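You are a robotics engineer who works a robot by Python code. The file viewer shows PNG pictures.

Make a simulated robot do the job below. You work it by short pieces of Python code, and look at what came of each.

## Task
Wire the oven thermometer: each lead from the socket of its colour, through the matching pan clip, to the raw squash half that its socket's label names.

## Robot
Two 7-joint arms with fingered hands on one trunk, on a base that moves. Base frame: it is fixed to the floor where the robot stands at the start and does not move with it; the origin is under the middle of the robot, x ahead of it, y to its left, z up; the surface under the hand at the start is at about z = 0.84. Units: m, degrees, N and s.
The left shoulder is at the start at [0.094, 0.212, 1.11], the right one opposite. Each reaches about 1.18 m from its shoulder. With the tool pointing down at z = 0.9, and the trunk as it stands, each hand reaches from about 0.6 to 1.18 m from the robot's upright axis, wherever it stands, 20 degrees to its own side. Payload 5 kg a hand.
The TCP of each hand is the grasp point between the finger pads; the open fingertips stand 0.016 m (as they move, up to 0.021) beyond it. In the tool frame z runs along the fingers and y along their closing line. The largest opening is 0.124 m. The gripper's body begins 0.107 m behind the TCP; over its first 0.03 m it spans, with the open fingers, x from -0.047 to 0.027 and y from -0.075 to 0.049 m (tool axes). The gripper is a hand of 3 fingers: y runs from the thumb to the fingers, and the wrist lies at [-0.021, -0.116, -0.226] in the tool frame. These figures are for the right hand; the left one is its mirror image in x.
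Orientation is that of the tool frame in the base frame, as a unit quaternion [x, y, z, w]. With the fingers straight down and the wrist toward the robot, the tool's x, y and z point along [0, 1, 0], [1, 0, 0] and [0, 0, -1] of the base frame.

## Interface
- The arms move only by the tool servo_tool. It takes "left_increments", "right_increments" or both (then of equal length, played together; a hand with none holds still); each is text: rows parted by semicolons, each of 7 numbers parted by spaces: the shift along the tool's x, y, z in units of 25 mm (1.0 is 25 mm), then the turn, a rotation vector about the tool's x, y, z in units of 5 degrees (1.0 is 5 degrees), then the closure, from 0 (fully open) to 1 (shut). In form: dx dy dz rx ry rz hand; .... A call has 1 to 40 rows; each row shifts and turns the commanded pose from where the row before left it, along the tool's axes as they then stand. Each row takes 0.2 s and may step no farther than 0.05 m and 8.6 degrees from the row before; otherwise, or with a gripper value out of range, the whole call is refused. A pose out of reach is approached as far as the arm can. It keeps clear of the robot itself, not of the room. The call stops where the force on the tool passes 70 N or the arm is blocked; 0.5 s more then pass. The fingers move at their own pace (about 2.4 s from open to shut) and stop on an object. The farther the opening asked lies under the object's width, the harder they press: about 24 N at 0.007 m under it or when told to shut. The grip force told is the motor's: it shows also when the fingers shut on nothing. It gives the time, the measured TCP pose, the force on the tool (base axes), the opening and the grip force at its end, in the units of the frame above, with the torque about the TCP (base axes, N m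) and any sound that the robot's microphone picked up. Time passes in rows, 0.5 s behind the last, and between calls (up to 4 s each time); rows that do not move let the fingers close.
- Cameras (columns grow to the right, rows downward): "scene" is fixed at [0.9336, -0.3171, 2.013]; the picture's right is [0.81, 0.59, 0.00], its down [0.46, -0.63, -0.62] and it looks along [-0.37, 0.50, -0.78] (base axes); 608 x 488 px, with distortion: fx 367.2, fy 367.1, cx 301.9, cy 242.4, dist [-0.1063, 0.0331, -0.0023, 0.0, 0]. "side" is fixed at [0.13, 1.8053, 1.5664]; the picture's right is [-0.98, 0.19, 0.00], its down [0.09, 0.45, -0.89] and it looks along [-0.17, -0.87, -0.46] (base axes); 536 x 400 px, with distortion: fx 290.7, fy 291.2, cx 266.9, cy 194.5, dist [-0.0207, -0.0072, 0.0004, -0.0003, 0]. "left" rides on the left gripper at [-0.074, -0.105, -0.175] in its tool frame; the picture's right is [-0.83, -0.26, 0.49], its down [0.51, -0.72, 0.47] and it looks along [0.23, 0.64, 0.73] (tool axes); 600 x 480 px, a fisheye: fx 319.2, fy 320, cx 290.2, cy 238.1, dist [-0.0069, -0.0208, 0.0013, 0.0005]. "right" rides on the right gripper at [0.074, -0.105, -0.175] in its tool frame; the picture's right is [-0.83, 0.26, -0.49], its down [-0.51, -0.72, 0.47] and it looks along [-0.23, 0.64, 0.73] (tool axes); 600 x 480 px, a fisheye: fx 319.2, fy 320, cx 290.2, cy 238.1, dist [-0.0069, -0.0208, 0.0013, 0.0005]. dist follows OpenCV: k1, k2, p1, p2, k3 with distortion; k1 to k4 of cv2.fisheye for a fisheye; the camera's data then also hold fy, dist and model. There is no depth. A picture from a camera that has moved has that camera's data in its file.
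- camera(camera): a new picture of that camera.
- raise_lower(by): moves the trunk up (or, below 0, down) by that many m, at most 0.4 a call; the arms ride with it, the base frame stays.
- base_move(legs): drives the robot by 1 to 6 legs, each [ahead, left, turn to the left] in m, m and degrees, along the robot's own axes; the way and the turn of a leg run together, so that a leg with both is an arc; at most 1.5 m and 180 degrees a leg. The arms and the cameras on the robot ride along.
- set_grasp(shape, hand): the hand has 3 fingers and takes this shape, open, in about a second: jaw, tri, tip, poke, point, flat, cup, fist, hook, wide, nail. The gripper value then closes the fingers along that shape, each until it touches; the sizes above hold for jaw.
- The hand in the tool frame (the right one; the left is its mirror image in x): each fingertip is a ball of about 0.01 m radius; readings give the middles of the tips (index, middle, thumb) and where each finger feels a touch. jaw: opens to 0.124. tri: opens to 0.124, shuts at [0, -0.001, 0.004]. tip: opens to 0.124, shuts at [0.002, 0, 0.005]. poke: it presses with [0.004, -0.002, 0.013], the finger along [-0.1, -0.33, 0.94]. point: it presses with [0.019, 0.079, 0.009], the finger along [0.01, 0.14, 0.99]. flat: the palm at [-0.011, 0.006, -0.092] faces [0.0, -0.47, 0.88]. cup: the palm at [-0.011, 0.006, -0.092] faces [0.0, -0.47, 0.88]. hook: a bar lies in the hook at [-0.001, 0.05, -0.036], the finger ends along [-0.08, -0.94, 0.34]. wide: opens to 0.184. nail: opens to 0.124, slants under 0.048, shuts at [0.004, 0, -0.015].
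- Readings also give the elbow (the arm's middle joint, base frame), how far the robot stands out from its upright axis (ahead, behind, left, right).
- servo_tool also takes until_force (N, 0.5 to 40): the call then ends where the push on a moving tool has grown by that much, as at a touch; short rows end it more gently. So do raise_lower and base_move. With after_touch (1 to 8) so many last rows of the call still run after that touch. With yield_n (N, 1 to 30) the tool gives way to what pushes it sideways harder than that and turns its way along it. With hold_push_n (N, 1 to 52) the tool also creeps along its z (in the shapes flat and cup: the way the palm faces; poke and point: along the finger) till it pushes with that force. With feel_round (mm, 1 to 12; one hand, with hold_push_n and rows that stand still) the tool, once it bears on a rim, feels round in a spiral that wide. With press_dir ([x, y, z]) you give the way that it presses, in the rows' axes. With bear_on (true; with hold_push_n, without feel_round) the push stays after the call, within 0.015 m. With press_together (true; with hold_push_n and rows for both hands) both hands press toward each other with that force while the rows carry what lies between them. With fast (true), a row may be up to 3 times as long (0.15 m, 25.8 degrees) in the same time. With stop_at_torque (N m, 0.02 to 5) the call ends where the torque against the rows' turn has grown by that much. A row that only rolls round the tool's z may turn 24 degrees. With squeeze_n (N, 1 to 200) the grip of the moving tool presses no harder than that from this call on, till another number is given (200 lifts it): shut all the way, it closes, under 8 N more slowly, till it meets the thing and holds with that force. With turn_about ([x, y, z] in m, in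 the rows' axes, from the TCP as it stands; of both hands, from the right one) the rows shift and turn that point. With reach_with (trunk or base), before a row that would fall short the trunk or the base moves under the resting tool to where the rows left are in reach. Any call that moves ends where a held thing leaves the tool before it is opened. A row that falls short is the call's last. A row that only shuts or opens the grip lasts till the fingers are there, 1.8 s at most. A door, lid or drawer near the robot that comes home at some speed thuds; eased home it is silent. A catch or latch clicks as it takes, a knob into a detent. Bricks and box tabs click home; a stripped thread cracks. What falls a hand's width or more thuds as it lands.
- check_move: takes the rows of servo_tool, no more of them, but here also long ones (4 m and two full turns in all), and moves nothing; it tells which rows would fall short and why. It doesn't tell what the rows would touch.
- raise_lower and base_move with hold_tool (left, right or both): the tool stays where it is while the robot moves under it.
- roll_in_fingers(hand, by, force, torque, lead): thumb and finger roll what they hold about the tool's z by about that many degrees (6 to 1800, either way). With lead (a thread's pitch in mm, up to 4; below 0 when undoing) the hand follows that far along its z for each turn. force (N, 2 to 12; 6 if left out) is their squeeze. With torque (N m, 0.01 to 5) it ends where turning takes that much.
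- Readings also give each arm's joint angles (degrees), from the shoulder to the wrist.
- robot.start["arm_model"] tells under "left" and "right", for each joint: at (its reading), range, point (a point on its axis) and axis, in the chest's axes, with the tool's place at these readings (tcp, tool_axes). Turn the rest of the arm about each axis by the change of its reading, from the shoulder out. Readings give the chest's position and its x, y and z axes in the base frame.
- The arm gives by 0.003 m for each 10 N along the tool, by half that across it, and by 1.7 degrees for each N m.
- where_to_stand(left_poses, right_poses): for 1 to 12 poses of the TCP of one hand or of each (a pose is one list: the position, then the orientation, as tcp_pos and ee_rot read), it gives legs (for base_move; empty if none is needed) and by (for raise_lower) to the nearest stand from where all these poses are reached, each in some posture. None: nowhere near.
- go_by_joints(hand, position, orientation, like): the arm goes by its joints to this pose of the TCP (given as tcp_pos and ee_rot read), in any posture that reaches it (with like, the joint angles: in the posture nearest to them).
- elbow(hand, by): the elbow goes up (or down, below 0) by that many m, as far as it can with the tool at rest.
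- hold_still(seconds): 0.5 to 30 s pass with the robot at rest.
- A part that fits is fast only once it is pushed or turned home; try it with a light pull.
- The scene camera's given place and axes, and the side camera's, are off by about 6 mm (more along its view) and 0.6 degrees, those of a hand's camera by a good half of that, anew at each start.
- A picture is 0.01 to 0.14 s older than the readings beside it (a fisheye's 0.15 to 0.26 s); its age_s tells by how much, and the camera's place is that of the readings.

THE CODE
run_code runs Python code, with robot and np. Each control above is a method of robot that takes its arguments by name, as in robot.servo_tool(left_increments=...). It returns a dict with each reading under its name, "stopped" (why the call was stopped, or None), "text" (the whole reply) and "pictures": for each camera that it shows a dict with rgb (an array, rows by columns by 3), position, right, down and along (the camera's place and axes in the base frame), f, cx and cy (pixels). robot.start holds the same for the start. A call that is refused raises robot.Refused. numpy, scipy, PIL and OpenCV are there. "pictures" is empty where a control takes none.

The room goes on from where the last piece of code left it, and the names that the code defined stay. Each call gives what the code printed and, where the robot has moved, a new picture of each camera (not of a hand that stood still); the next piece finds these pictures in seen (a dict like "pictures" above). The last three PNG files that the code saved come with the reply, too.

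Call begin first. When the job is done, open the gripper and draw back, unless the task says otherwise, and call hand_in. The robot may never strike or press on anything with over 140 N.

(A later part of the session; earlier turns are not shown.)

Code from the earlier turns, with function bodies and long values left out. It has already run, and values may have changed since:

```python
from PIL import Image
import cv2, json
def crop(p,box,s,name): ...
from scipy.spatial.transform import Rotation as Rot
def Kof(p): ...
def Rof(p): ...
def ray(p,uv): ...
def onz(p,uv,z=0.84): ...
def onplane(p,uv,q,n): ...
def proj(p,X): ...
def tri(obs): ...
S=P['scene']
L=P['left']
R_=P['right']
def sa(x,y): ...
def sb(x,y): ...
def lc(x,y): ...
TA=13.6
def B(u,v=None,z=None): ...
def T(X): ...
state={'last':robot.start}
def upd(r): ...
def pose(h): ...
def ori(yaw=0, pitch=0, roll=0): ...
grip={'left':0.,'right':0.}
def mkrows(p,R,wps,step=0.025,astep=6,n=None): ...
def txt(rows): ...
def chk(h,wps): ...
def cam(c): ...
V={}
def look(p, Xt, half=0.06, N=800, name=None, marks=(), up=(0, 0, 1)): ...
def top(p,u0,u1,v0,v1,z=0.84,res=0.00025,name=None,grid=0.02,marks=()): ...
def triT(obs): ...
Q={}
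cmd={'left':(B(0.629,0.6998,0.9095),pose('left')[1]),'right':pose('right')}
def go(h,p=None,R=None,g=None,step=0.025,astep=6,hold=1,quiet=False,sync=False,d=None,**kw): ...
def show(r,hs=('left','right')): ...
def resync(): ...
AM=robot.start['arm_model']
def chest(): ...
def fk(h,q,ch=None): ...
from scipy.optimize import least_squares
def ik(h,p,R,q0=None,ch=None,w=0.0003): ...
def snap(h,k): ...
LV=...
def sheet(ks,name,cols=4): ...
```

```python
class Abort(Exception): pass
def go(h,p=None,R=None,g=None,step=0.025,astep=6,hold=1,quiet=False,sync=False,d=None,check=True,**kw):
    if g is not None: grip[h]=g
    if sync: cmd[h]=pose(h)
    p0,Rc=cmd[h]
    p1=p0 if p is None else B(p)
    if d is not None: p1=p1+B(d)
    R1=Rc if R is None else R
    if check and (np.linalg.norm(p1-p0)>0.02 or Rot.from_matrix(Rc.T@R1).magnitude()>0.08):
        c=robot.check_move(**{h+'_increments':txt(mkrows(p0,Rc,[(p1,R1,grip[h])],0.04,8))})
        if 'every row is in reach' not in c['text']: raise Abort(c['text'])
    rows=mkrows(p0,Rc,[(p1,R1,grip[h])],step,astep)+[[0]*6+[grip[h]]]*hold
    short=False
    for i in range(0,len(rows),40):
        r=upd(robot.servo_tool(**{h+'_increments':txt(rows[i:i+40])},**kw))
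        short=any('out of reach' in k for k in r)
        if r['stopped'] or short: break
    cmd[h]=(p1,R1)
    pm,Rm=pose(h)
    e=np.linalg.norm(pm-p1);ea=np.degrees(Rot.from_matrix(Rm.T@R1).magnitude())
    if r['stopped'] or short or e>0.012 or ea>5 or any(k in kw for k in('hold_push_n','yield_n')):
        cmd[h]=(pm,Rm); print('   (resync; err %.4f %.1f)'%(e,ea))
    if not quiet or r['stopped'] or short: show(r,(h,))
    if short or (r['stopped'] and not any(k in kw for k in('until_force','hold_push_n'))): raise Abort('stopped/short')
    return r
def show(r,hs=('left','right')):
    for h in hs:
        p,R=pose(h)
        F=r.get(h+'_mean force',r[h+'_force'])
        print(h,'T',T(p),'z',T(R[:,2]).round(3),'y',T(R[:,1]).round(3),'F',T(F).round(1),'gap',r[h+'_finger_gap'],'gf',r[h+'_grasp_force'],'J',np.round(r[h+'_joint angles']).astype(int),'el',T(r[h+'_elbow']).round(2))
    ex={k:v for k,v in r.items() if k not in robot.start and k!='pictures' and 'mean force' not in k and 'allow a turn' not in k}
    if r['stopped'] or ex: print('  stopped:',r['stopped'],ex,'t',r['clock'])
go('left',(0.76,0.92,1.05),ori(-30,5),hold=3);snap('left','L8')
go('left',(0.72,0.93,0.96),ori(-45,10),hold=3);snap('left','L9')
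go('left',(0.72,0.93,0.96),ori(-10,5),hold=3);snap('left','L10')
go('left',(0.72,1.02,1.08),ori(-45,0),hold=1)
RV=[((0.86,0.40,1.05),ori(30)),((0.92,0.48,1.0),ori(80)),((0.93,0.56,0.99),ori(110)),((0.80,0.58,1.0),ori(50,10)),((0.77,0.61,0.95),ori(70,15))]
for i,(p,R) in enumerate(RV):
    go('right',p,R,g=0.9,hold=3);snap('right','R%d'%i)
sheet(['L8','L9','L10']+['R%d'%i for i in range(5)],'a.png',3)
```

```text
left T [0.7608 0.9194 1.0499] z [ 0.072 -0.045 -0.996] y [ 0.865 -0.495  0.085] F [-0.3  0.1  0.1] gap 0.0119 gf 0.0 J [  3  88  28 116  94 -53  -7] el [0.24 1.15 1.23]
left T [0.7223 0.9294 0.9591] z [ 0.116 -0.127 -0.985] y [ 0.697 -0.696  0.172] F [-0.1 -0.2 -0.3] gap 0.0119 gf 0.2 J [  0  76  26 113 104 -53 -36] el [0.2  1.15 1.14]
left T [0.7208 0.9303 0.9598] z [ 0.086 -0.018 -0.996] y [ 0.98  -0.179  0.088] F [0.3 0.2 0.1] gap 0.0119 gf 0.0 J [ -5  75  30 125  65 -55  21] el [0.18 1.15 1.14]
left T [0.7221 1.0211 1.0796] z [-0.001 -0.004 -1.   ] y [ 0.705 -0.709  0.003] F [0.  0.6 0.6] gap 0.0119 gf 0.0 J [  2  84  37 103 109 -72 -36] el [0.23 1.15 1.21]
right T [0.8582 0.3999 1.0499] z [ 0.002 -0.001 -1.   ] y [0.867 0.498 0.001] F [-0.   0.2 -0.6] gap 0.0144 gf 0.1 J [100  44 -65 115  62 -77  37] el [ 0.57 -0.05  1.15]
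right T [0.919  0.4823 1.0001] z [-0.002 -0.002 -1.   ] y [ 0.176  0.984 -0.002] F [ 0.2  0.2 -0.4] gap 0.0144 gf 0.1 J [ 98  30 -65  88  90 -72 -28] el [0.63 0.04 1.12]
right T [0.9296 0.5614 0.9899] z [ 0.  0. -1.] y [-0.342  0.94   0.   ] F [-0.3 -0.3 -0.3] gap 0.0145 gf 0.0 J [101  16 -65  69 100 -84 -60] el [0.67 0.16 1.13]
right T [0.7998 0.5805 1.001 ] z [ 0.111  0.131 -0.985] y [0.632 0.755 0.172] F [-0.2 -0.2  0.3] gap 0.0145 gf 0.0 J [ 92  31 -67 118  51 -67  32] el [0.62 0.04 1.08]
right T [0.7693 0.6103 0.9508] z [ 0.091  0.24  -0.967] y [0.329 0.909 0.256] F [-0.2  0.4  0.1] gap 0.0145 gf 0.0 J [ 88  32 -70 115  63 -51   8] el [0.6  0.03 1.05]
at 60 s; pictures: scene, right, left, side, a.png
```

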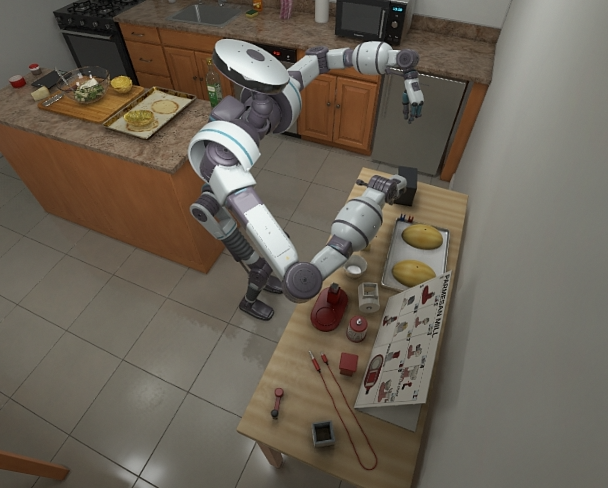

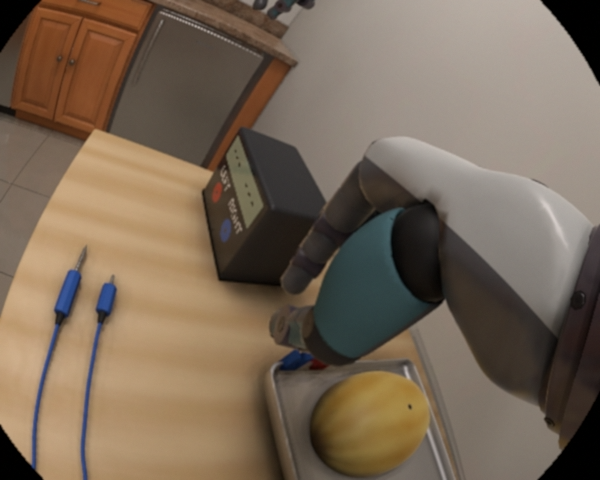

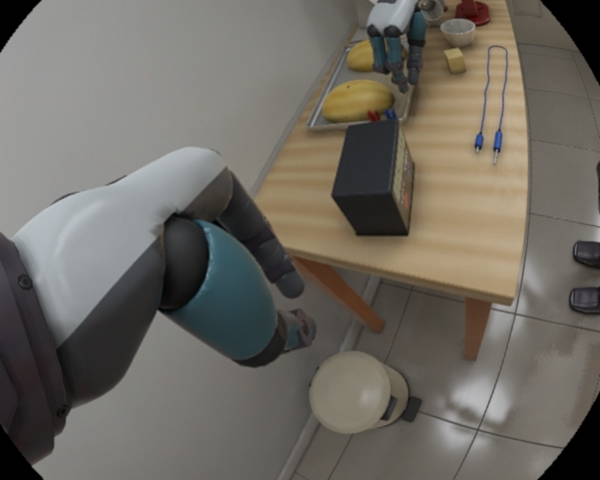

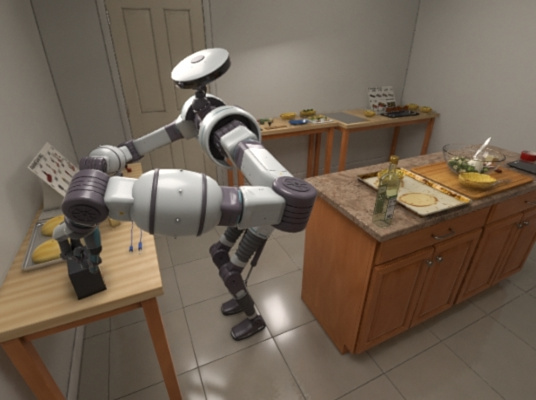

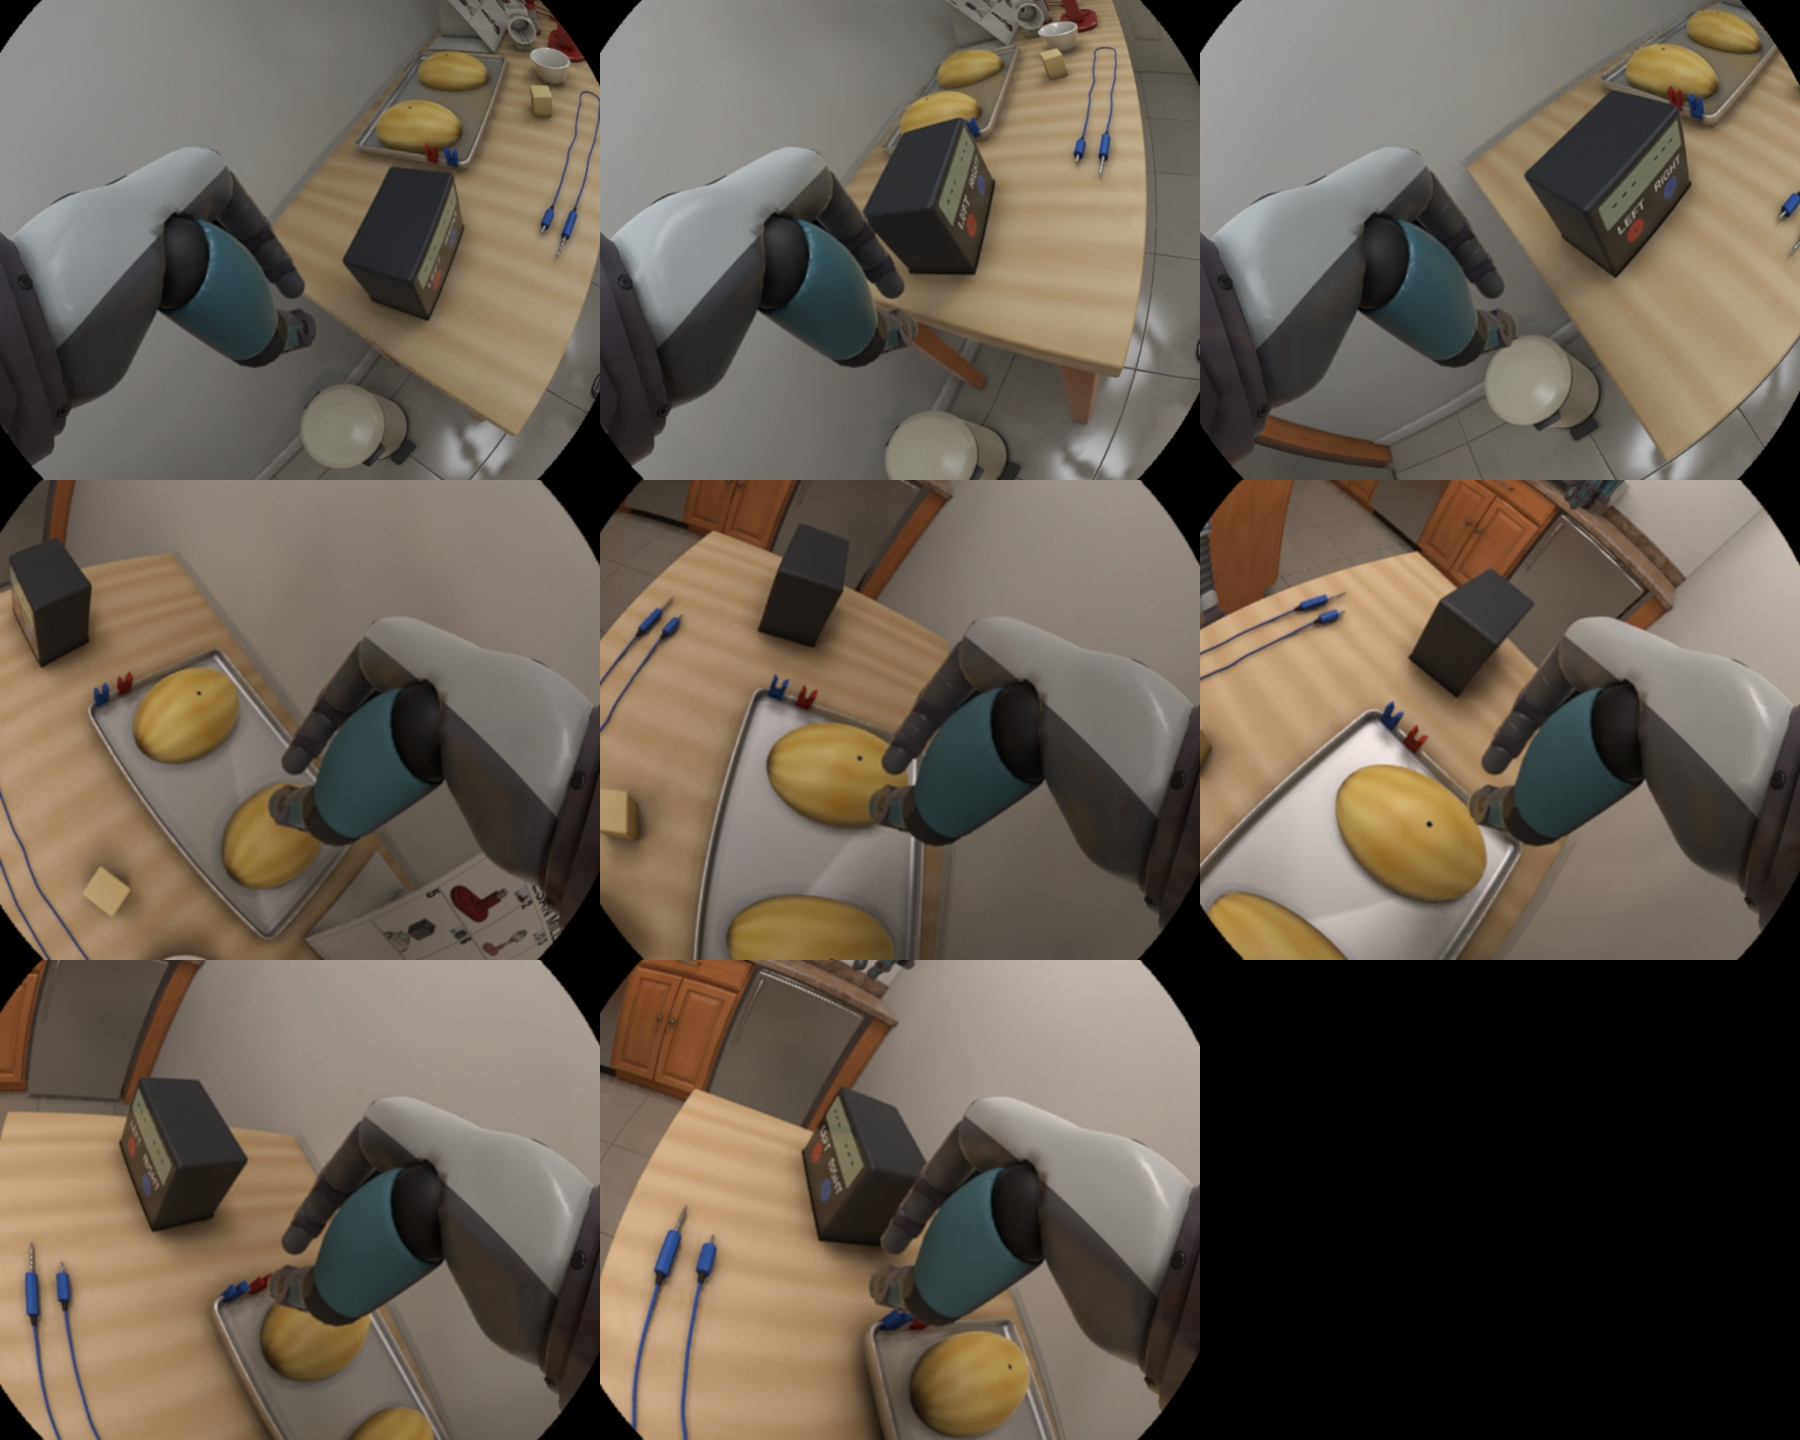

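```python
print(triT([(Q['f2'],(381,597)),(V['R1'],(260,278)),(V['L2'],(370,239))]),triT([(Q['f2'],(482,252)),(V['r1'],(255,327)),(V['L2'],(490,131))]))
Fe={'hL':triT([(Q['f2'],(381,597)),(V['R1'],(260,278)),(V['L2'],(370,239))])[0],'hR':triT([(Q['f2'],(482,252)),(V['r1'],(255,327)),(V['L2'],(490,131))])[0],
 'sR':np.array([0.7488,0.7969,0.8754]),'sB':np.array([0.7573,0.7377,0.8771])}
Fe['pB']=triT([(Q['c2'],(541,354)),(Q['b2'],(424,331))])[0];Fe['qB']=triT([(Q['c2'],(525,589)),(Q['b2'],(615,479))])[0]
print(Fe)
polyL=np.array([(0,225),(40,200),(120,170),(185,138),(228,143),(243,175),(310,270),(326,325),(318,354),(250,380),(160,320),(120,390),(60,455),(0,480)],np.float32)
def visible(p,uv):
    x,y=uv
    if not(12<x<588 and 12<y<468) or np.hypot(x-290,y-238)>325: return False
    if p['hand']=='right': x=580-x
    return cv2.pointPolygonTest(polyL,(float(x),float(y)),True)<-4
from scipy import ndimage as ndi
def feat(p,name,X,half=None):
    dark=name[0]=='h'
    half=half or (0.012 if dark else 0.022 if name[0]=='s' else 0.035)
    q=look(p,X,half,120);im=q['rgb'].astype(float);s=im.sum(2)+15
    if dark:
        g=im[...,0]+im[...,1];bg=ndi.median_filter(g,41);d=1-g/bg
        dd=d.copy();dd[:20]=0;dd[-20:]=0;dd[:,:20]=0;dd[:,-20:]=0
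        pk=np.unravel_index(dd.argmax(),d.shape);m=d>0.4*d[pk];lab,_=ndi.label(m);m=lab==lab[pk];w=m*(d-0.4*d[pk]);ok=d[pk]>0.2
    else:
        d=(im[...,0]-im[...,1:].max(2))/1. if name[-1]=='R' else (im[...,2]-im[...,0])
        if name[-1]=='R': d=im[...,0]-1.5*im[...,1]
        d=ndi.gaussian_filter(d,1);pkv=np.percentile(d[40:80,40:80],90);bgv=np.median(np.r_[d[0],d[-1],d[:,0],d[:,-1]])
        m=ndi.binary_fill_holes(d>(pkv+bgv)/2);lab,n=ndi.label(m)
        if n==0: return None,q['rgb']
        idx=np.bincount(lab[45:75,45:75].ravel(),minlength=n+1)[1:].argmax()+1;m=lab==idx;w=m*1.;ok=pkv-bgv>10 and m.sum()>150
    if not ok: return None,q['rgb']
    cy,cx=ndi.center_of_mass(w);o,dv=ray(q,(cx,cy));vis=q['rgb'].copy()
    cv2.drawContours(vis,cv2.findContours(m.astype(np.uint8),cv2.RETR_EXTERNAL,cv2.CHAIN_APPROX_NONE)[0],-1,(0,255,0),1)
    return proj(p,o+dv*0.3),vis
OBS=[];tiles=[]
nrm=np.array([-0.99,-0.142,0])
for k,p in V.items():
    for n,X in Fe.items():
        uv=proj(p,B(X))
        if not visible(p,uv): continue
        dv=T(p['position'])-X;dist=np.linalg.norm(dv)
        if dist>0.5: continue
        if n[0]=='s' and dv@nrm/dist<0.25: continue
        f,vis=feat(p,n,X)
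        if f is None: continue
        OBS.append((k,n,f));vis=vis.copy();cv2.putText(vis,k+' '+n,(2,12),0,.45,(255,255,255),1);tiles.append(vis)
while len(tiles)%12: tiles.append(np.zeros_like(tiles[0]))
Image.fromarray(np.vstack([np.hstack(tiles[i:i+12]) for i in range(0,len(tiles),12)])).save('a.png');print(len(OBS))
```

```text
(array([0.9261, 0.5441, 0.9035]), [0.0016, 0.0023, 0.0032]) (array([0.9308, 0.3492, 0.9045]), [0.0011, 0.0019, 0.0023])
{'hL': array([0.9261, 0.5441, 0.9035]), 'hR': array([0.9308, 0.3492, 0.9045]), 'sR': array([0.7488, 0.7969, 0.8754]), 'sB': array([0.7573, 0.7377, 0.8771]), 'pB': array([0.6562, 0.6408, 0.8461]), 'qB': array([0.6224, 0.6363, 0.845 ])}
74
at 60 s; pictures: a.png
```

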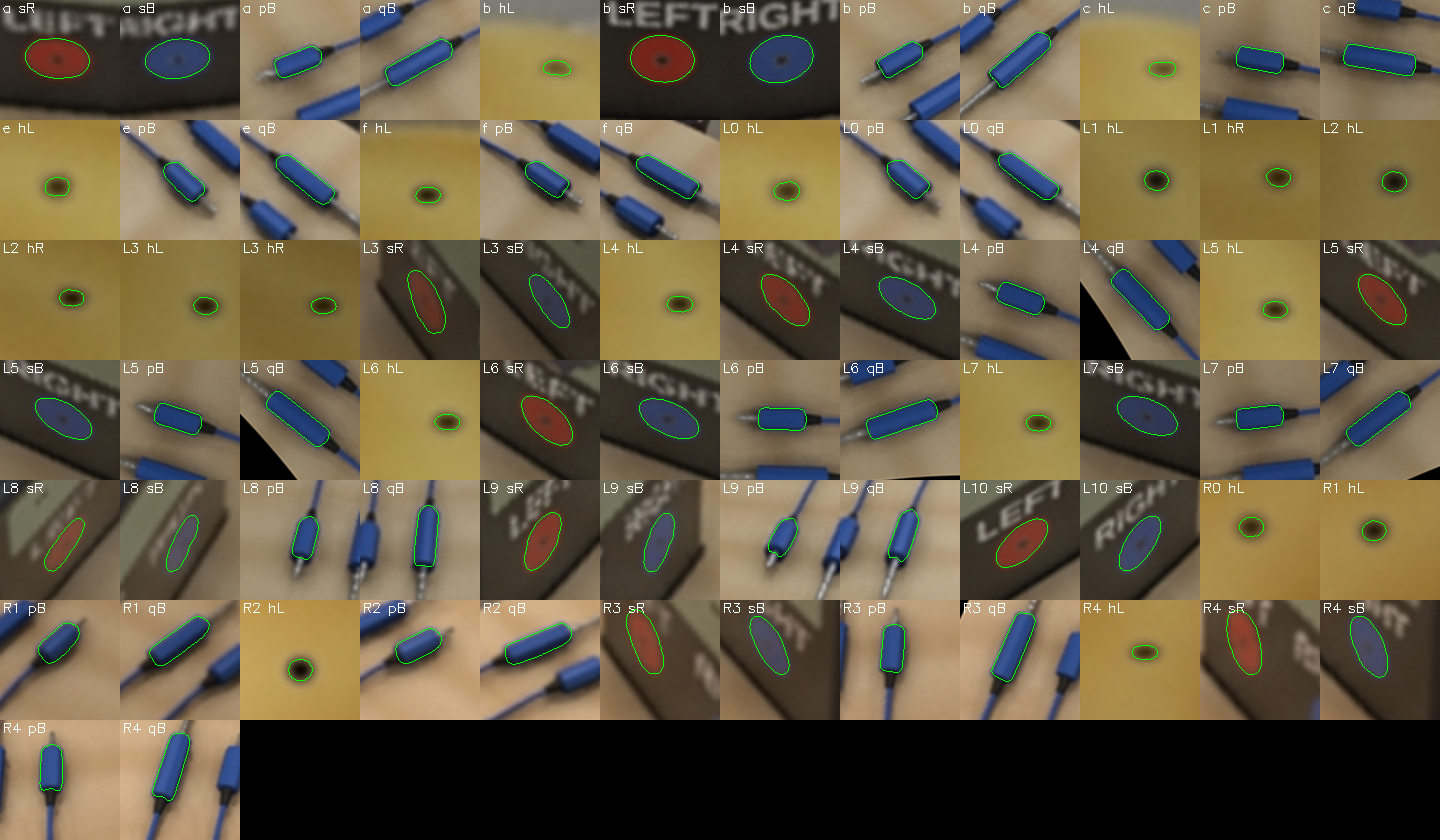

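```python
CAL={'left':np.zeros(6),'right':np.zeros(6)}
def corr(p,c=None,e=None):
    c=CAL[p['hand']] if c is None else c
    if e is not None: c=c+e
    R=Rof(p);R2=R@Rot.from_rotvec(c[3:]).as_matrix()
    q=dict(p);q['position']=np.array(p['position'])+R@c[:3];q['right'],q['down'],q['along']=R2.T;q['raw']=p
    return q
def bundle(OBS,Fe,verbose=True,perview=True):
    names=list(Fe);ks=sorted({o[0] for o in OBS})
    def f(x,det=False):
        c={'left':x[:6],'right':x[6:12]};Xs=x[12:12+3*len(names)].reshape(-1,3);E=x[12+3*len(names):].reshape(-1,6)
        cs={k:corr(V[k],c[V[k]['hand']],E[i] if perview else None) for i,k in enumerate(ks)}
        res=[];
        for k,n,uv in OBS:
            res.append((proj(cs[k],B(Xs[names.index(n)]))-uv)/(1 if det else (0.25 if n[0] in 'hs' else 0.6)))
        if det: return res
        return np.r_[np.ravel(res),x[[0,1,2,6,7,8]]/0.003,x[[3,4,5,9,10,11]]/0.006,(E/np.array([.0004]*3+[.0012]*3)).ravel()]
    x0=np.r_[CAL['left'],CAL['right'],np.ravel([Fe[n] for n in names]),np.zeros(6*len(ks) if perview else 0)]
    s=least_squares(f,x0,x_scale=0.001,loss='soft_l1')
    sd=np.sqrt(np.diag(np.linalg.inv(s.jac.T@s.jac)))
    CAL['left']=s.x[:6];CAL['right']=s.x[6:12]
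    for i,n in enumerate(names):
        Fe[n]=s.x[12+3*i:15+3*i].copy()
        if verbose: print(n,Fe[n],sd[12+3*i:15+3*i])
    print(CAL,sd[:12])
    x=s.x.copy();x[12+3*len(names):]=0
    res=f(x,True)
    if verbose:
        for k in ks: print(k,[(n,tuple(np.round(r,1))) for (kk,n,_),r in zip(OBS,res) if kk==k])
    print('rms',np.sqrt(np.mean(np.square(res))))
np.set_printoptions(legacy='1.25')
bundle(OBS,Fe)
```

```text
hL [0.9284 0.5427 0.9004] [0.0004 0.0004 0.002 ]
hR [0.9331 0.3451 0.9003] [0.0011 0.0013 0.0024]
sR [0.7493 0.7994 0.8764] [0.0005 0.0005 0.0019]
sB [0.7595 0.7402 0.8764] [0.0004 0.0005 0.0019]
pB [0.6562 0.6435 0.8487] [0.0005 0.0005 0.002 ]
qB [0.6219 0.639  0.8486] [0.0005 0.0005 0.0019]
{'left': array([-0.0036, -0.0007, -0.0001, -0.0048,  0.0007, -0.0008]), 'right': array([ 0.0012,  0.0043,  0.0063, -0.0028, -0.0027,  0.003 ])} [0.001  0.0011 0.0014 0.002  0.0023 0.0014 0.0015 0.0014 0.0013 0.003
 0.0033 0.0021]
L0 [('hL', (-0.1, -0.1)), ('pB', (0.0, -0.1)), ('qB', (-0.1, 0.0))]
L1 [('hL', (-0.6, 0.7)), ('hR', (-0.5, 0.7))]
L10 [('sR', (-0.4, -0.7)), ('sB', (-0.5, -0.6))]
L2 [('hL', (1.3, -0.3)), ('hR', (1.1, 0.1))]
L3 [('hL', (-0.7, 0.0)), ('hR', (-0.4, -0.5)), ('sR', (-0.7, 0.4)), ('sB', (-0.4, 0.4))]
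L4 [('hL', (-0.3, 0.1)), ('sR', (-0.5, 0.1)), ('sB', (-0.4, 0.1)), ('pB', (-0.5, 0.0)), ('qB', (-0.6, -0.1))]
L5 [('hL', (0.2, -0.9)), ('sR', (0.2, -0.7)), ('sB', (0.3, -0.9)), ('pB', (0.8, -1.0)), ('qB', (0.8, -1.0))]
L6 [('hL', (-1.3, 0.8)), ('sR', (-1.0, 0.6)), ('sB', (-1.2, 0.5)), ('pB', (-1.7, 0.1)), ('qB', (-1.7, -0.0))]
L7 [('hL', (-0.1, 0.5)), ('sB', (-0.3, 0.9)), ('pB', (-0.3, 0.7)), ('qB', (-0.3, 0.7))]
L8 [('sR', (-0.9, -0.7)), ('sB', (-1.0, -0.3)), ('pB', (-1.1, 0.4)), ('qB', (-1.1, 0.2))]
L9 [('sR', (0.5, 0.7)), ('sB', (0.6, 0.4)), ('pB', (0.6, 1.0)), ('qB', (0.7, 1.1))]
R0 [('hL', (0.1, -0.3))]
R1 [('hL', (-0.9, 0.9)), ('pB', (-0.9, 0.6)), ('qB', (-1.0, 0.7))]
R2 [('hL', (-0.2, -0.8)), ('pB', (-0.7, -0.6)), ('qB', (-0.6, -0.5))]
R3 [('sR', (0.5, -0.1)), ('sB', (0.4, -0.1)), ('pB', (0.1, -0.3)), ('qB', (0.2, -0.7))]
R4 [('hL', (0.3, 0.2)), ('sR', (0.6, 0.5)), ('sB', (0.6, 0.4)), ('pB', (-0.0, 1.0)), ('qB', (0.1, 0.5))]
a [('sR', (1.2, -0.9)), ('sB', (1.0, -0.9)), ('pB', (0.9, -1.4)), ('qB', (0.9, -1.5))]
b [('hL', (0.6, 0.2)), ('sR', (0.4, 0.6)), ('sB', (0.4, 0.5)), ('pB', (0.2, 0.3)), ('qB', (0.6, 0.4))]
c [('hL', (0.2, 0.4)), ('pB', (0.1, -0.1)), ('qB', (0.3, 0.1))]
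e [('hL', (1.3, -0.7)), ('pB', (1.5, -0.9)), ('qB', (1.3, -1.0))]
f [('hL', (-0.3, 0.1)), ('pB', (0.7, -0.0)), ('qB', (0.5, -0.0))]
rms 0.6804838616501903
at 60 s; pictures: none, as the robot has not moved
```

```python
Ls=dict(L,hand='left');Rs=dict(R_,hand='right');Ls=corr(Ls);Rs=corr(Rs)
print('post',triT([(Ls,(424,165)),(Rs,(22,299))]))
print('housing',triT([(Ls,(358,144)),(Rs,(37,211))]))
print('drum',triT([(Ls,(409,107)),(Rs,(105,251))]))
print('redbox',triT([(Ls,(453,80)),(Rs,(187,279))]))
print('hopper',triT([(Ls,(504,38)),(S,(323,432))]))
print('crank',triT([(Ls,(560,73)),(S,(274.5,413))]),triT([(Ls,(557,100)),(S,(279,392))]))
print('bowl',triT([(Ls,(345,247)),(corr(V['r1']),(176,438))]))
print('cheese',triT([(corr(V['c']),(529,82)),(corr(V['R0']),(106,411))]))
for n,uv1,uv2 in [('red probe',(183,349),(501,114)),('red plug',(168,333),(486,117))]: print(n,triT([(Rs,uv1),(Ls,uv2)]))
def stand_now():
    x,y,hd=state['last']['robot x, y, heading'];t=T([x,y,0]);return t[0],t[1],hd-TA
def chest_at(u,v,hd):
    x,y,h0=state['last']['robot x, y, heading'];cp,cR=chest()
    Rz=Rot.from_euler('z',hd+TA-h0,degrees=True).as_matrix()
    return B(u,v,0)+Rz@(cp-np.array([x,y,0])),Rz@cR
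def ik2(h,p,R,ch=None,ez=1.17):
    m=AM[h];rg=np.array(m['range']);q0=np.array([60,55,-20,105,70,-70,0.]);mid=rg.mean(1);hw=(rg[:,1]-rg[:,0])/2
    def f(q):
        pp,RR,pts=fk(h,q,ch);return np.r_[(pp-B(p))*30,Rot.from_matrix(RR.T@R).as_rotvec()*6,((q-mid)/hw)**3*0.05,(pts[3][2]-ez)*.5]
    s=least_squares(f,q0,bounds=(rg[:,0],rg[:,1]),max_nfev=60);e=f(s.x)
    pts=fk(h,s.x,ch)[2]
    return '%s J%s err %.3f %.0f el %s'%(h[0],s.x.round(0).astype(int),np.linalg.norm(e[:3])/30,np.degrees(np.linalg.norm(e[3:6])/6),T(pts[3]).round(2))
for st in [(0.08,0.2,0),(0.08,0.25,15),(0.06,0.15,20),(0.1,0.3,10)]:
    ch=chest_at(*st);print(st)
    for h,p,R in [('left',(0.656,0.64,0.85),ori(0,0,30)),('left',(0.735,0.735,0.876),ori(-80,0,30)),('left',(0.725,0.795,0.876),ori(-80,0,30)),('left',(0.93,0.345,0.93),ori(0,0,-55)),('left',(0.93,0.54,0.93),ori(0,0,-55)),('right',(0.70,0.56,0.93),ori(50,15)),('right',(0.81,0.77,0.95),ori(90,0,20)),('right',(0.73,-0.09,0.85),ori(45,0,0))]:
        print('  ',p,ik2(h,p,R,ch))
```

```text
post (array([0.6766, 0.1241, 0.9446]), [0.0003, 0.0003])
housing (array([0.7989, 0.1555, 0.9458]), [0.0044, 0.0044])
drum (array([0.7915, 0.0356, 0.9333]), [0.0023, 0.0023])
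redbox (array([ 0.802 , -0.0976,  0.9051]), [0.0002, 0.0002])
hopper (array([ 0.8048, -0.3167,  0.903 ]), [0.0042, 0.0042])
crank (array([ 0.6537, -0.3147,  0.8707]), [0.003, 0.003]) (array([ 0.6354, -0.247 ,  0.8452]), [0.0036, 0.0036])
bowl (array([0.7113, 0.2786, 0.8789]), [0.0002, 0.0002])
cheese (array([0.7163, 0.4075, 0.8815]), [0.0003, 0.0003])
red probe (array([ 0.7061, -0.1217,  0.8481]), [0.0013, 0.0013])
red plug (array([ 0.7247, -0.0924,  0.8507]), [0.0009, 0.0009])
(0.08, 0.2, 0)
   (0.656, 0.64, 0.85) l J[ 79  78 -77 130  21 -79  54] err 0.000 0 el [0.26 0.87 1.17]
   (0.735, 0.735, 0.876) l J[ 32  81 -17  99 115 -46 -96] err 0.000 0 el [0.19 0.88 1.16]
   (0.725, 0.795, 0.876) l J[  22   81   -5   93  120  -50 -104] err 0.000 0 el [0.18 0.88 1.16]
   (0.93, 0.345, 0.93) l J[100  53 -91  89 114 -16  30] err 0.000 0 el [0.45 0.77 1.15]
   (0.93, 0.54, 0.93) l J[ 91  61 -77  76 139 -34  -2] err 0.000 0 el [0.39 0.81 1.14]
   (0.7, 0.56, 0.93) r J[108   6 -96 102  34 -53  64] err 0.000 0 el [ 0.62 -0.02  1.17]
   (0.81, 0.77, 0.95) r J[108 -23 -90  36 119 -49 -34] err 0.049 16 el [0.57 0.21 1.18]
   (0.73, -0.09, 0.85) r J[ 89  71 -79 113  78 -42  -4] err 0.000 0 el [ 0.32 -0.45  1.17]
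(0.08, 0.25, 15)
   (0.656, 0.64, 0.85) l J[ 103   53 -101  125   24  -84   58] err 0.000 0 el [0.3  0.9  1.16]
   (0.735, 0.735, 0.876) l J[ 95  65 -81  98 110 -42 -88] err 0.000 0 el [0.2  0.93 1.16]
   (0.725, 0.795, 0.876) l J[ 92  67 -77  93 116 -46 -97] err 0.000 0 el [0.18 0.94 1.16]
   (0.93, 0.345, 0.93) l J[105  28 -97  80 114 -16  31] err 0.000 0 el [0.45 0.77 1.15]
   (0.93, 0.54, 0.93) l J[101  38 -88  70 137 -32   0] err 0.000 0 el [0.39 0.83 1.14]
   (0.7, 0.56, 0.93) r J[107  29 -95 116  30 -58  69] err 0.000 0 el [ 0.67 -0.02  1.17]
   (0.81, 0.77, 0.95) r J[107 -19 -60  13  95 -75 -44] err 0.000 0 el [0.58 0.36 1.19]
   (0.73, -0.09, 0.85) r J[ 114   96 -110  116   89  -34  -15] err 0.000 0 el [ 0.31 -0.4   1.23]
(0.06, 0.15, 20)
   (0.656, 0.64, 0.85) l J[102  54 -97 116  26 -72  47] err 0.000 0 el [0.21 0.82 1.16]
   (0.735, 0.735, 0.876) l J[  98   56  -82   80  120  -51 -104] err 0.000 0 el [0.19 0.83 1.16]
   (0.725, 0.795, 0.876) l J[  97   57  -79   73  124  -56 -111] err 0.000 0 el [0.18 0.83 1.15]
   (0.93, 0.345, 0.93) l J[103  25 -92  67 133 -27   7] err 0.000 0 el [0.4  0.68 1.14]
   (0.93, 0.54, 0.93) l J[100  28 -83  49 142 -48 -11] err 0.000 0 el [0.38 0.7  1.12]
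   (0.7, 0.56, 0.93) r J[107  24 -94 106  31 -58  70] err 0.000 0 el [ 0.67 -0.02  1.17]
   (0.81, 0.77, 0.95) r J[110 -19 -81   9 117 -62 -44] err 0.025 9 el [0.54 0.31 1.2 ]
   (0.73, -0.09, 0.85) r J[ 103   94 -100  120   74  -33    7] err 0.000 0 el [ 0.37 -0.47  1.24]
(0.1, 0.3, 10)
   (0.656, 0.64, 0.85) l J[ 103   54 -103  131   23  -91   64] err 0.000 0 el [0.36 0.94 1.16]
   (0.735, 0.735, 0.876) l J[ 88  72 -75 107 102 -39 -79] err 0.000 0 el [0.21 0.99 1.16]
   (0.725, 0.795, 0.876) l J[ 81  75 -68 103 110 -42 -89] err 0.000 0 el [0.19 0.99 1.16]
   (0.93, 0.345, 0.93) l J[106  33 -99  88  87 -12  61] err 0.000 0 el [0.49 0.82 1.16]
   (0.93, 0.54, 0.93) l J[100  46 -89  81 130 -25  10] err 0.000 0 el [0.41 0.9  1.14]
   (0.7, 0.56, 0.93) r J[107  29 -96 120  29 -57  68] err 0.000 0 el [ 0.66 -0.02  1.17]
   (0.81, 0.77, 0.95) r J[106 -11 -76  37 108 -70 -34] err 0.000 0 el [0.63 0.31 1.16]
   (0.73, -0.09, 0.85) r J[ 105   94 -101  113   97  -34  -24] err 0.000 0 el [ 0.29 -0.37  1.24]
at 60 s; pictures: none, as the robot has not moved
```

```python
go('right',(0.78,0.45,1.15),ori(50,10))
def base_to(u,v,hd):
    u0,v0,h0=stand_now();d=Rot.from_euler('z',-h0,degrees=True).apply([u-u0,v-v0,0])
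    legs=[[float(d[0]),float(d[1]),0.]]
    if abs(hd-h0)>0.5: legs.append([0,0,float(hd-h0)])
    r=upd(robot.base_move(legs=legs));resync();show(r);print('stand',stand_now());return r
r=base_to(0.10,0.30,10)
```

```text
right T [0.7787 0.4529 1.1502] z [ 0.115  0.129 -0.985] y [0.635 0.753 0.173] F [ 0.8 -0.1 -0.1] gap 0.0145 gf 0.1 J [102  46 -58 124  73 -71  26] el [ 0.57 -0.07  1.18]
left T [0.5719 0.947  1.0798] z [-0.    -0.004 -1.   ] y [ 0.817 -0.576  0.002] F [-0.1  0.5 -0.2] gap 0.0119 gf 0.1 J [  2  84  37 103 109 -73 -36] el [0.06 0.99 1.21]
right T [0.7252 0.3962 1.1505] z [ 0.091  0.15  -0.984] y [0.495 0.851 0.175] F [-0.4 -0.3  0.2] gap 0.0145 gf 0.1 J [102  46 -58 124  73 -71  26] el [ 0.61 -0.15  1.18]
stand (0.09853498994817562, 0.297573950062691, 10.1)
at 66 s; pictures: scene, right, left, side
```

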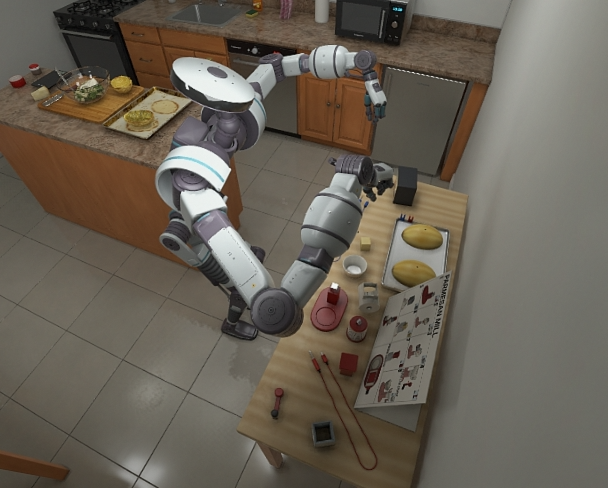

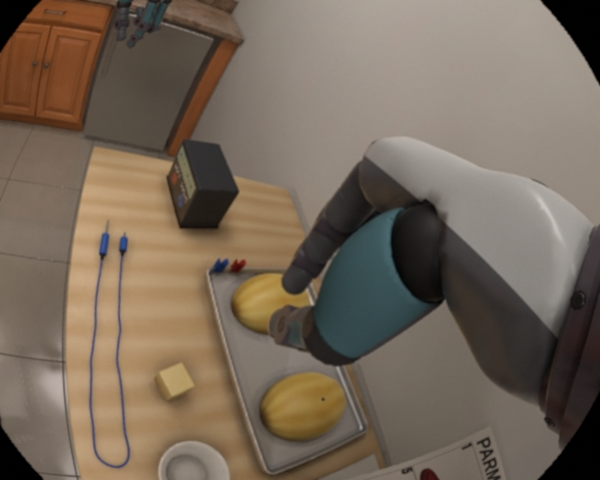

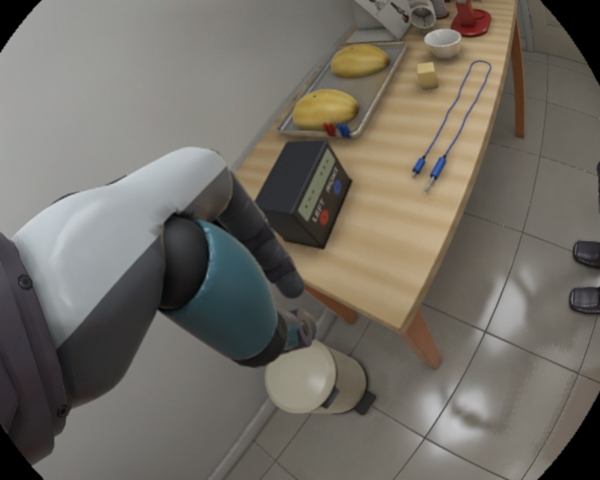

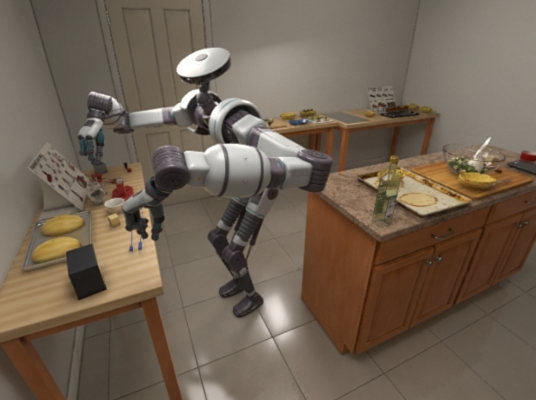

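```python
def C(k): return corr(V[k])
def S_(h,k=None):
    p=cam(h);p['hand']=h;p['pose']=pose(h);p['poses']={x:pose(x) for x in('left','right')}
    if k: V[k]=p
    return corr(p)
ims=[top(C(k),0.60,0.68,0.59,0.71,z=0.8487,res=0.00015,grid=0.01) for k in['c','L4','R3','R4']]
Image.fromarray(np.vstack([np.hstack(ims[:2]),np.hstack(ims[2:])])).save('a.png')
go('left',(0.64,0.80,0.98),ori(0,0,10),g=0.8)
go('left',(0.64,0.77,0.885),ori(0,0,30),g=0.8,hold=3)
r=go('left',(0.64,0.77,0.84),step=0.002,until_force=2.5)
print(r['text'])
```

```text
left T [0.638  0.7983 0.9794] z [ 0.002  0.174 -0.985] y [1.    0.    0.002] F [-0.9  0.5 -0.1] gap 0.0237 gf 0.1 J [-11 104  27 128  56 -52  48] el [0.15 0.99 1.33]
left T [0.6383 0.7673 0.8855] z [-0.002  0.502 -0.865] y [ 1.     0.001 -0.002] F [-0.   0.4 -0.3] gap 0.0237 gf 0.1 J [-35 122  31 130  27 -67  74] el [0.3  0.95 1.35]
   (resync; err 0.0166 0.1)
left T [0.6396 0.7679 0.8565] z [ 0.001  0.502 -0.865] y [1.    0.    0.001] F [-0.4  0.2  0. ] gap 0.0235 gf 0.0 J [-39 123  31 129  24 -67  77] el [0.32 0.95 1.34]
  stopped: stopped in row 16 (left hand): the force on the tool changed by as much as was asked; the commanded pose now lies on the row's line, as far along as the tool got {'stopped in row 16 (left hand)': "the force on the tool changed by as much as was asked; the commanded pose now lies on the row's line, as far along as the tool got"} t 73.3
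clock: 73.3
left_tcp_pos: [0.4411, 0.8968, 0.8565]
left_ee_rot: [0.597, 0.759, 0.161, -0.204]
left_force: [-0.4, 0.1, 0.0]
left_torque: [0.01, -0.02, 0.0]
left_finger_gap: 0.0235
left_grasp_force: 0.0
left_shape: tip
left_fingertips: [[-0.0018, 0.0228, 0.0045], [0.0125, -0.0044, -0.0571], [0.0001, -0.0234, 0.0033]]
left_joint angles: [-39.0, 122.9, 30.9, 128.7, 24.0, -67.0, 76.8]
left_elbow: [0.0872, 1.0, 1.337]
right_tcp_pos: [0.6113, 0.5544, 1.1488]
right_ee_rot: [0.144, 0.986, 0.087, 0.014]
right_force: [-0.2, 0.5, 0.1]
right_torque: [0.01, 0.04, 0.0]
right_finger_gap: 0.0145
right_grasp_force: 0.1
right_shape: tip
right_fingertips: [[0.0025, 0.0162, 0.0052], [-0.0127, -0.0041, -0.0566], [-0.0008, -0.0173, 0.0025]]
right_joint angles: [101.5, 45.6, -58.8, 123.9, 72.6, -70.2, 26.0]
right_elbow: [0.6214, -0.005, 1.1824]
left joints allow a turn about the tool's z of: [50.0, -100.0]
trunk travel left (down, up): [-0.445, 0.118]
robot x, y, heading: [0.0258, 0.3124, 23.7]
stands out: [0.687, 0.26, 0.699, 0.623]
chest position: [0.0715, 0.3342, 1.26]
chest axes: [[0.821, 0.3629, -0.4408], [-0.4043, 0.9146, 0.0], [0.4031, 0.1782, 0.8976]]
stopped in row 16 (left hand): the force on the tool changed by as much as was asked; the commanded pose now lies on the row's line, as far along as the tool got
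at 73 s; pictures: scene, left, side, a.png
```

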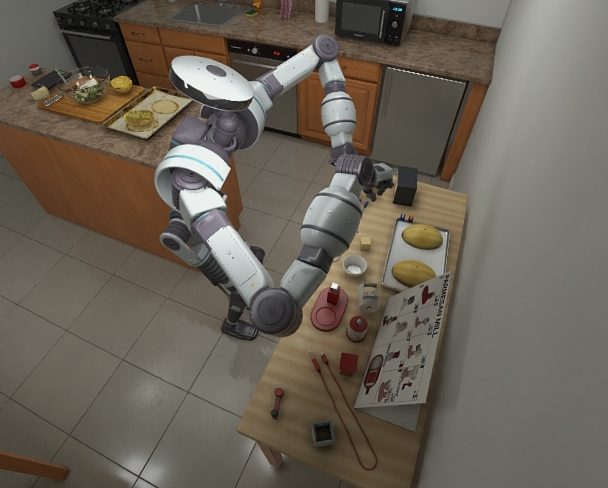

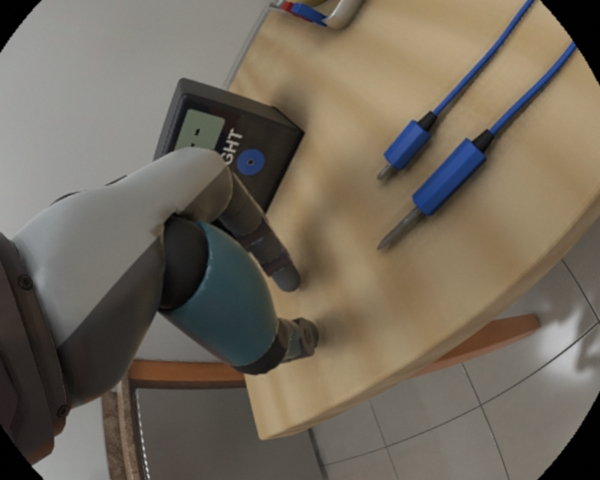

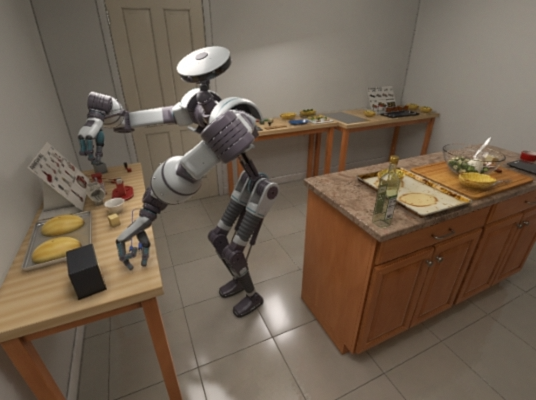

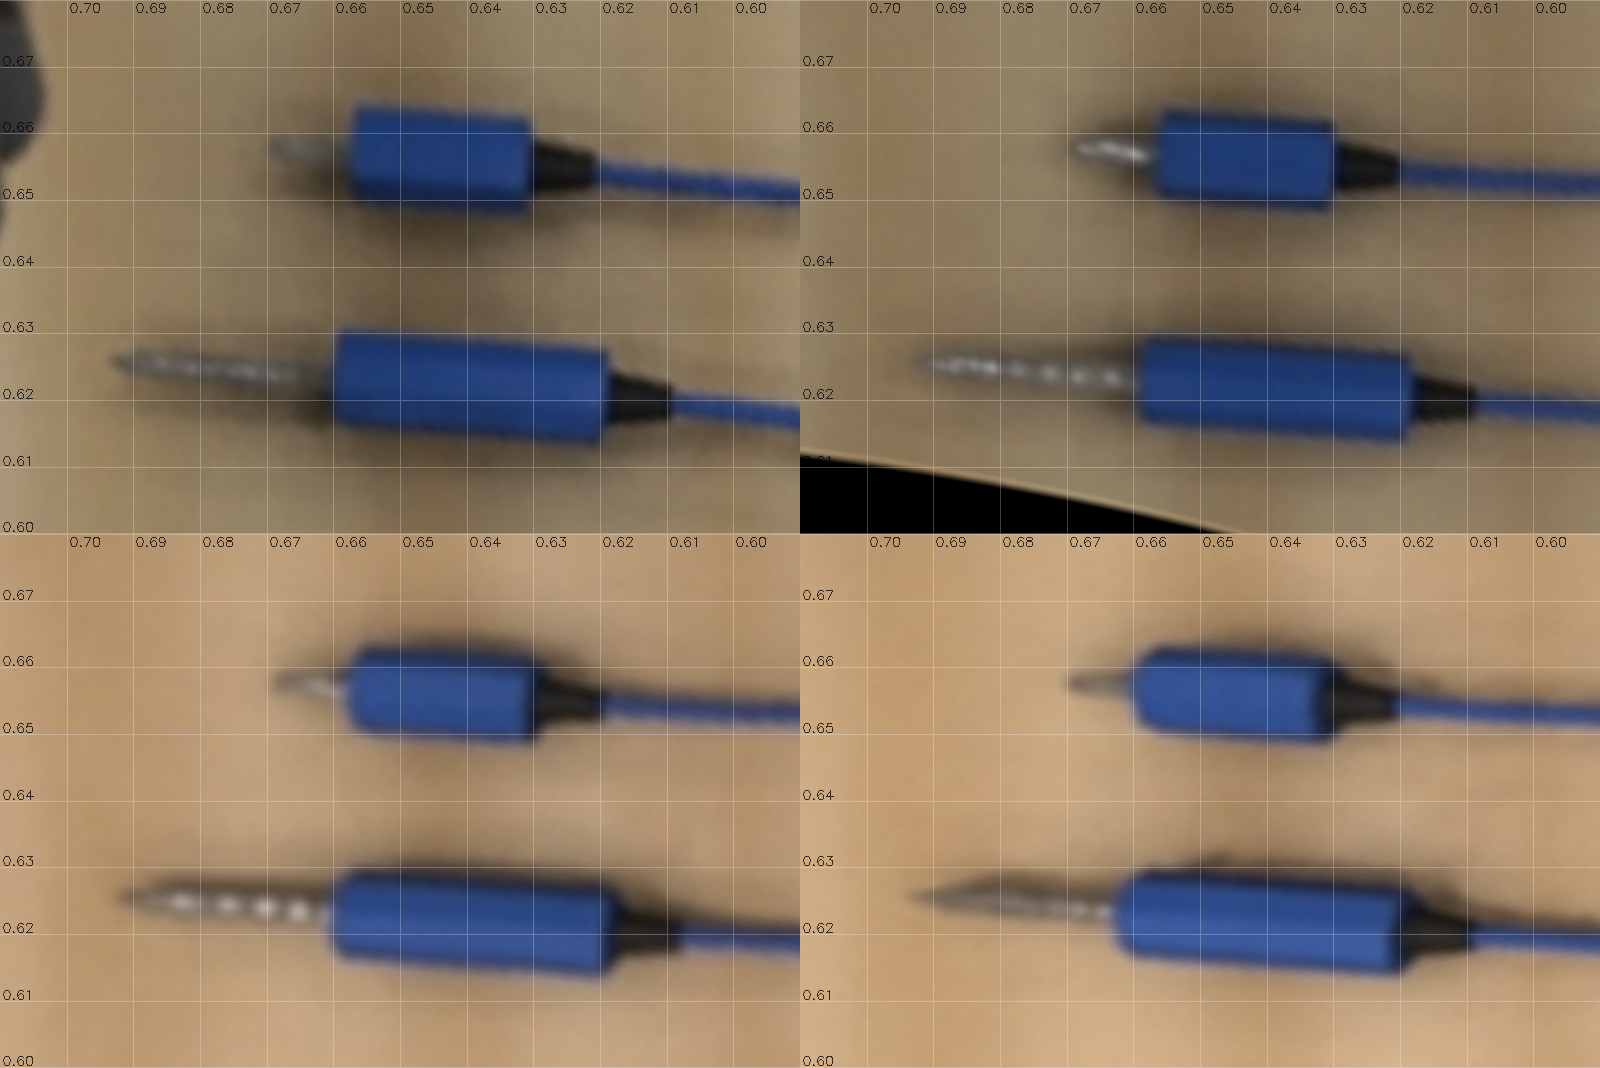

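```python
go('left',d=(0,0,0.003),hold=3)
p=S_('left','L11')
def addobs(k,names):
    p=V[k];c=corr(p)
    for n in names:
        f,vis=feat(c,n,Fe[n])
        if f is not None:
            print(k,n,f,proj(c,B(Fe[n]))-f);OBS.append((k,n,f))
addobs('L11',['sB','pB','qB'])
go('left',(0.64,0.77,0.93),ori(0,0,30))
go('left',(0.66,0.77,0.94),ori(0,0,-30),g=0.85,hold=2)
go('right',(0.73,0.63,0.96),ori(75,25),hold=3)
p=S_('right','R5');addobs('R5',['sB','sR','pB','qB'])
q1=look(p,T(pose('left')[0])+[0,0.01,0.02],0.06,700)
r=upd(robot.set_grasp(shape='nail',hand='left'))
r=go('left',g=0.85,hold=12);print(r['left_fingertips'])
p=S_('right');q2=look(p,T(pose('left')[0])+[0,0.01,0.02],0.06,700)
Image.fromarray(np.hstack([q1['rgb'],q2['rgb']])).save('a.png')
bundle(OBS,Fe,verbose=False);print(Fe)
```

```text
left T [0.6396 0.768  0.8609] z [-0.002  0.502 -0.865] y [ 1.     0.001 -0.002] F [0.  0.  0.4] gap 0.0235 gf 0.0 J [-39 123  31 129  24 -67  76] el [0.32 0.95 1.34]
L11 sB [252.6242 162.1172] [2.6122 0.5133]
L11 pB [409.1583 146.2815] [ 3.5977 -0.0612]
L11 qB [451.0466 178.5531] [3.6878 0.6964]
left T [0.6392 0.7696 0.9314] z [-0.002  0.501 -0.866] y [1.    0.003 0.   ] F [ 0.3 -0.2  0.6] gap 0.0235 gf 0.0 J [-29 120  30 132  32 -68  69] el [0.28 0.96 1.37]
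left T [0.6576 0.7704 0.9419] z [-0.001 -0.502 -0.865] y [ 1.    -0.002 -0.   ] F [ 0.1 -0.2  0.2] gap 0.0161 gf 0.1 J [-26 100  32 112 114 -26   9] el [0.14 0.99 1.29]
right T [0.7273 0.6298 0.9595] z [ 0.112  0.403 -0.908] y [0.232 0.878 0.418] F [ 0.3  0.7 -0.4] gap 0.0145 gf 0.0 J [ 85  25 -70 107  53 -42  13] el [0.62 0.   1.03]
R5 sB [254.2074 282.5341] [ 0.0532 -0.3962]
R5 sR [242.1926 246.591 ] [ 0.199 -0.556]
R5 pB [141.9508 343.1288] [-0.6366  0.3133]
R5 qB [101.7689 334.9482] [-0.6492 -0.456 ]
left T [0.6578 0.7702 0.9419] z [-0.001 -0.502 -0.865] y [ 1.    -0.002 -0.   ] F [ 0.  -0.1 -0. ] gap 0.0186 gf 0.1 J [-26 100  32 112 114 -26   9] el [0.14 1.   1.29]
[[-0.0042, 0.0194, -0.015], [0.0125, -0.0044, -0.0571], [-0.0028, -0.0197, -0.0158]]
{'left': array([-0.0038, -0.0014, -0.0006, -0.0045,  0.0003, -0.001 ]), 'right': array([ 0.0012,  0.0038,  0.0056, -0.002 , -0.001 ,  0.0024])} [0.0008 0.0008 0.0009 0.0018 0.002  0.0014 0.0012 0.0012 0.0009 0.0028
 0.003  0.002 ]
rms 0.7223017899687524
{'hL': array([0.9282, 0.5428, 0.9017]), 'hR': array([0.9331, 0.3455, 0.9016]), 'sR': array([0.7494, 0.799 , 0.8777]), 'sB': array([0.7595, 0.7399, 0.8778]), 'pB': array([0.6564, 0.6435, 0.8501]), 'qB': array([0.6222, 0.6388, 0.8499])}
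at 87 s; pictures: scene, right, left, side, a.png
```

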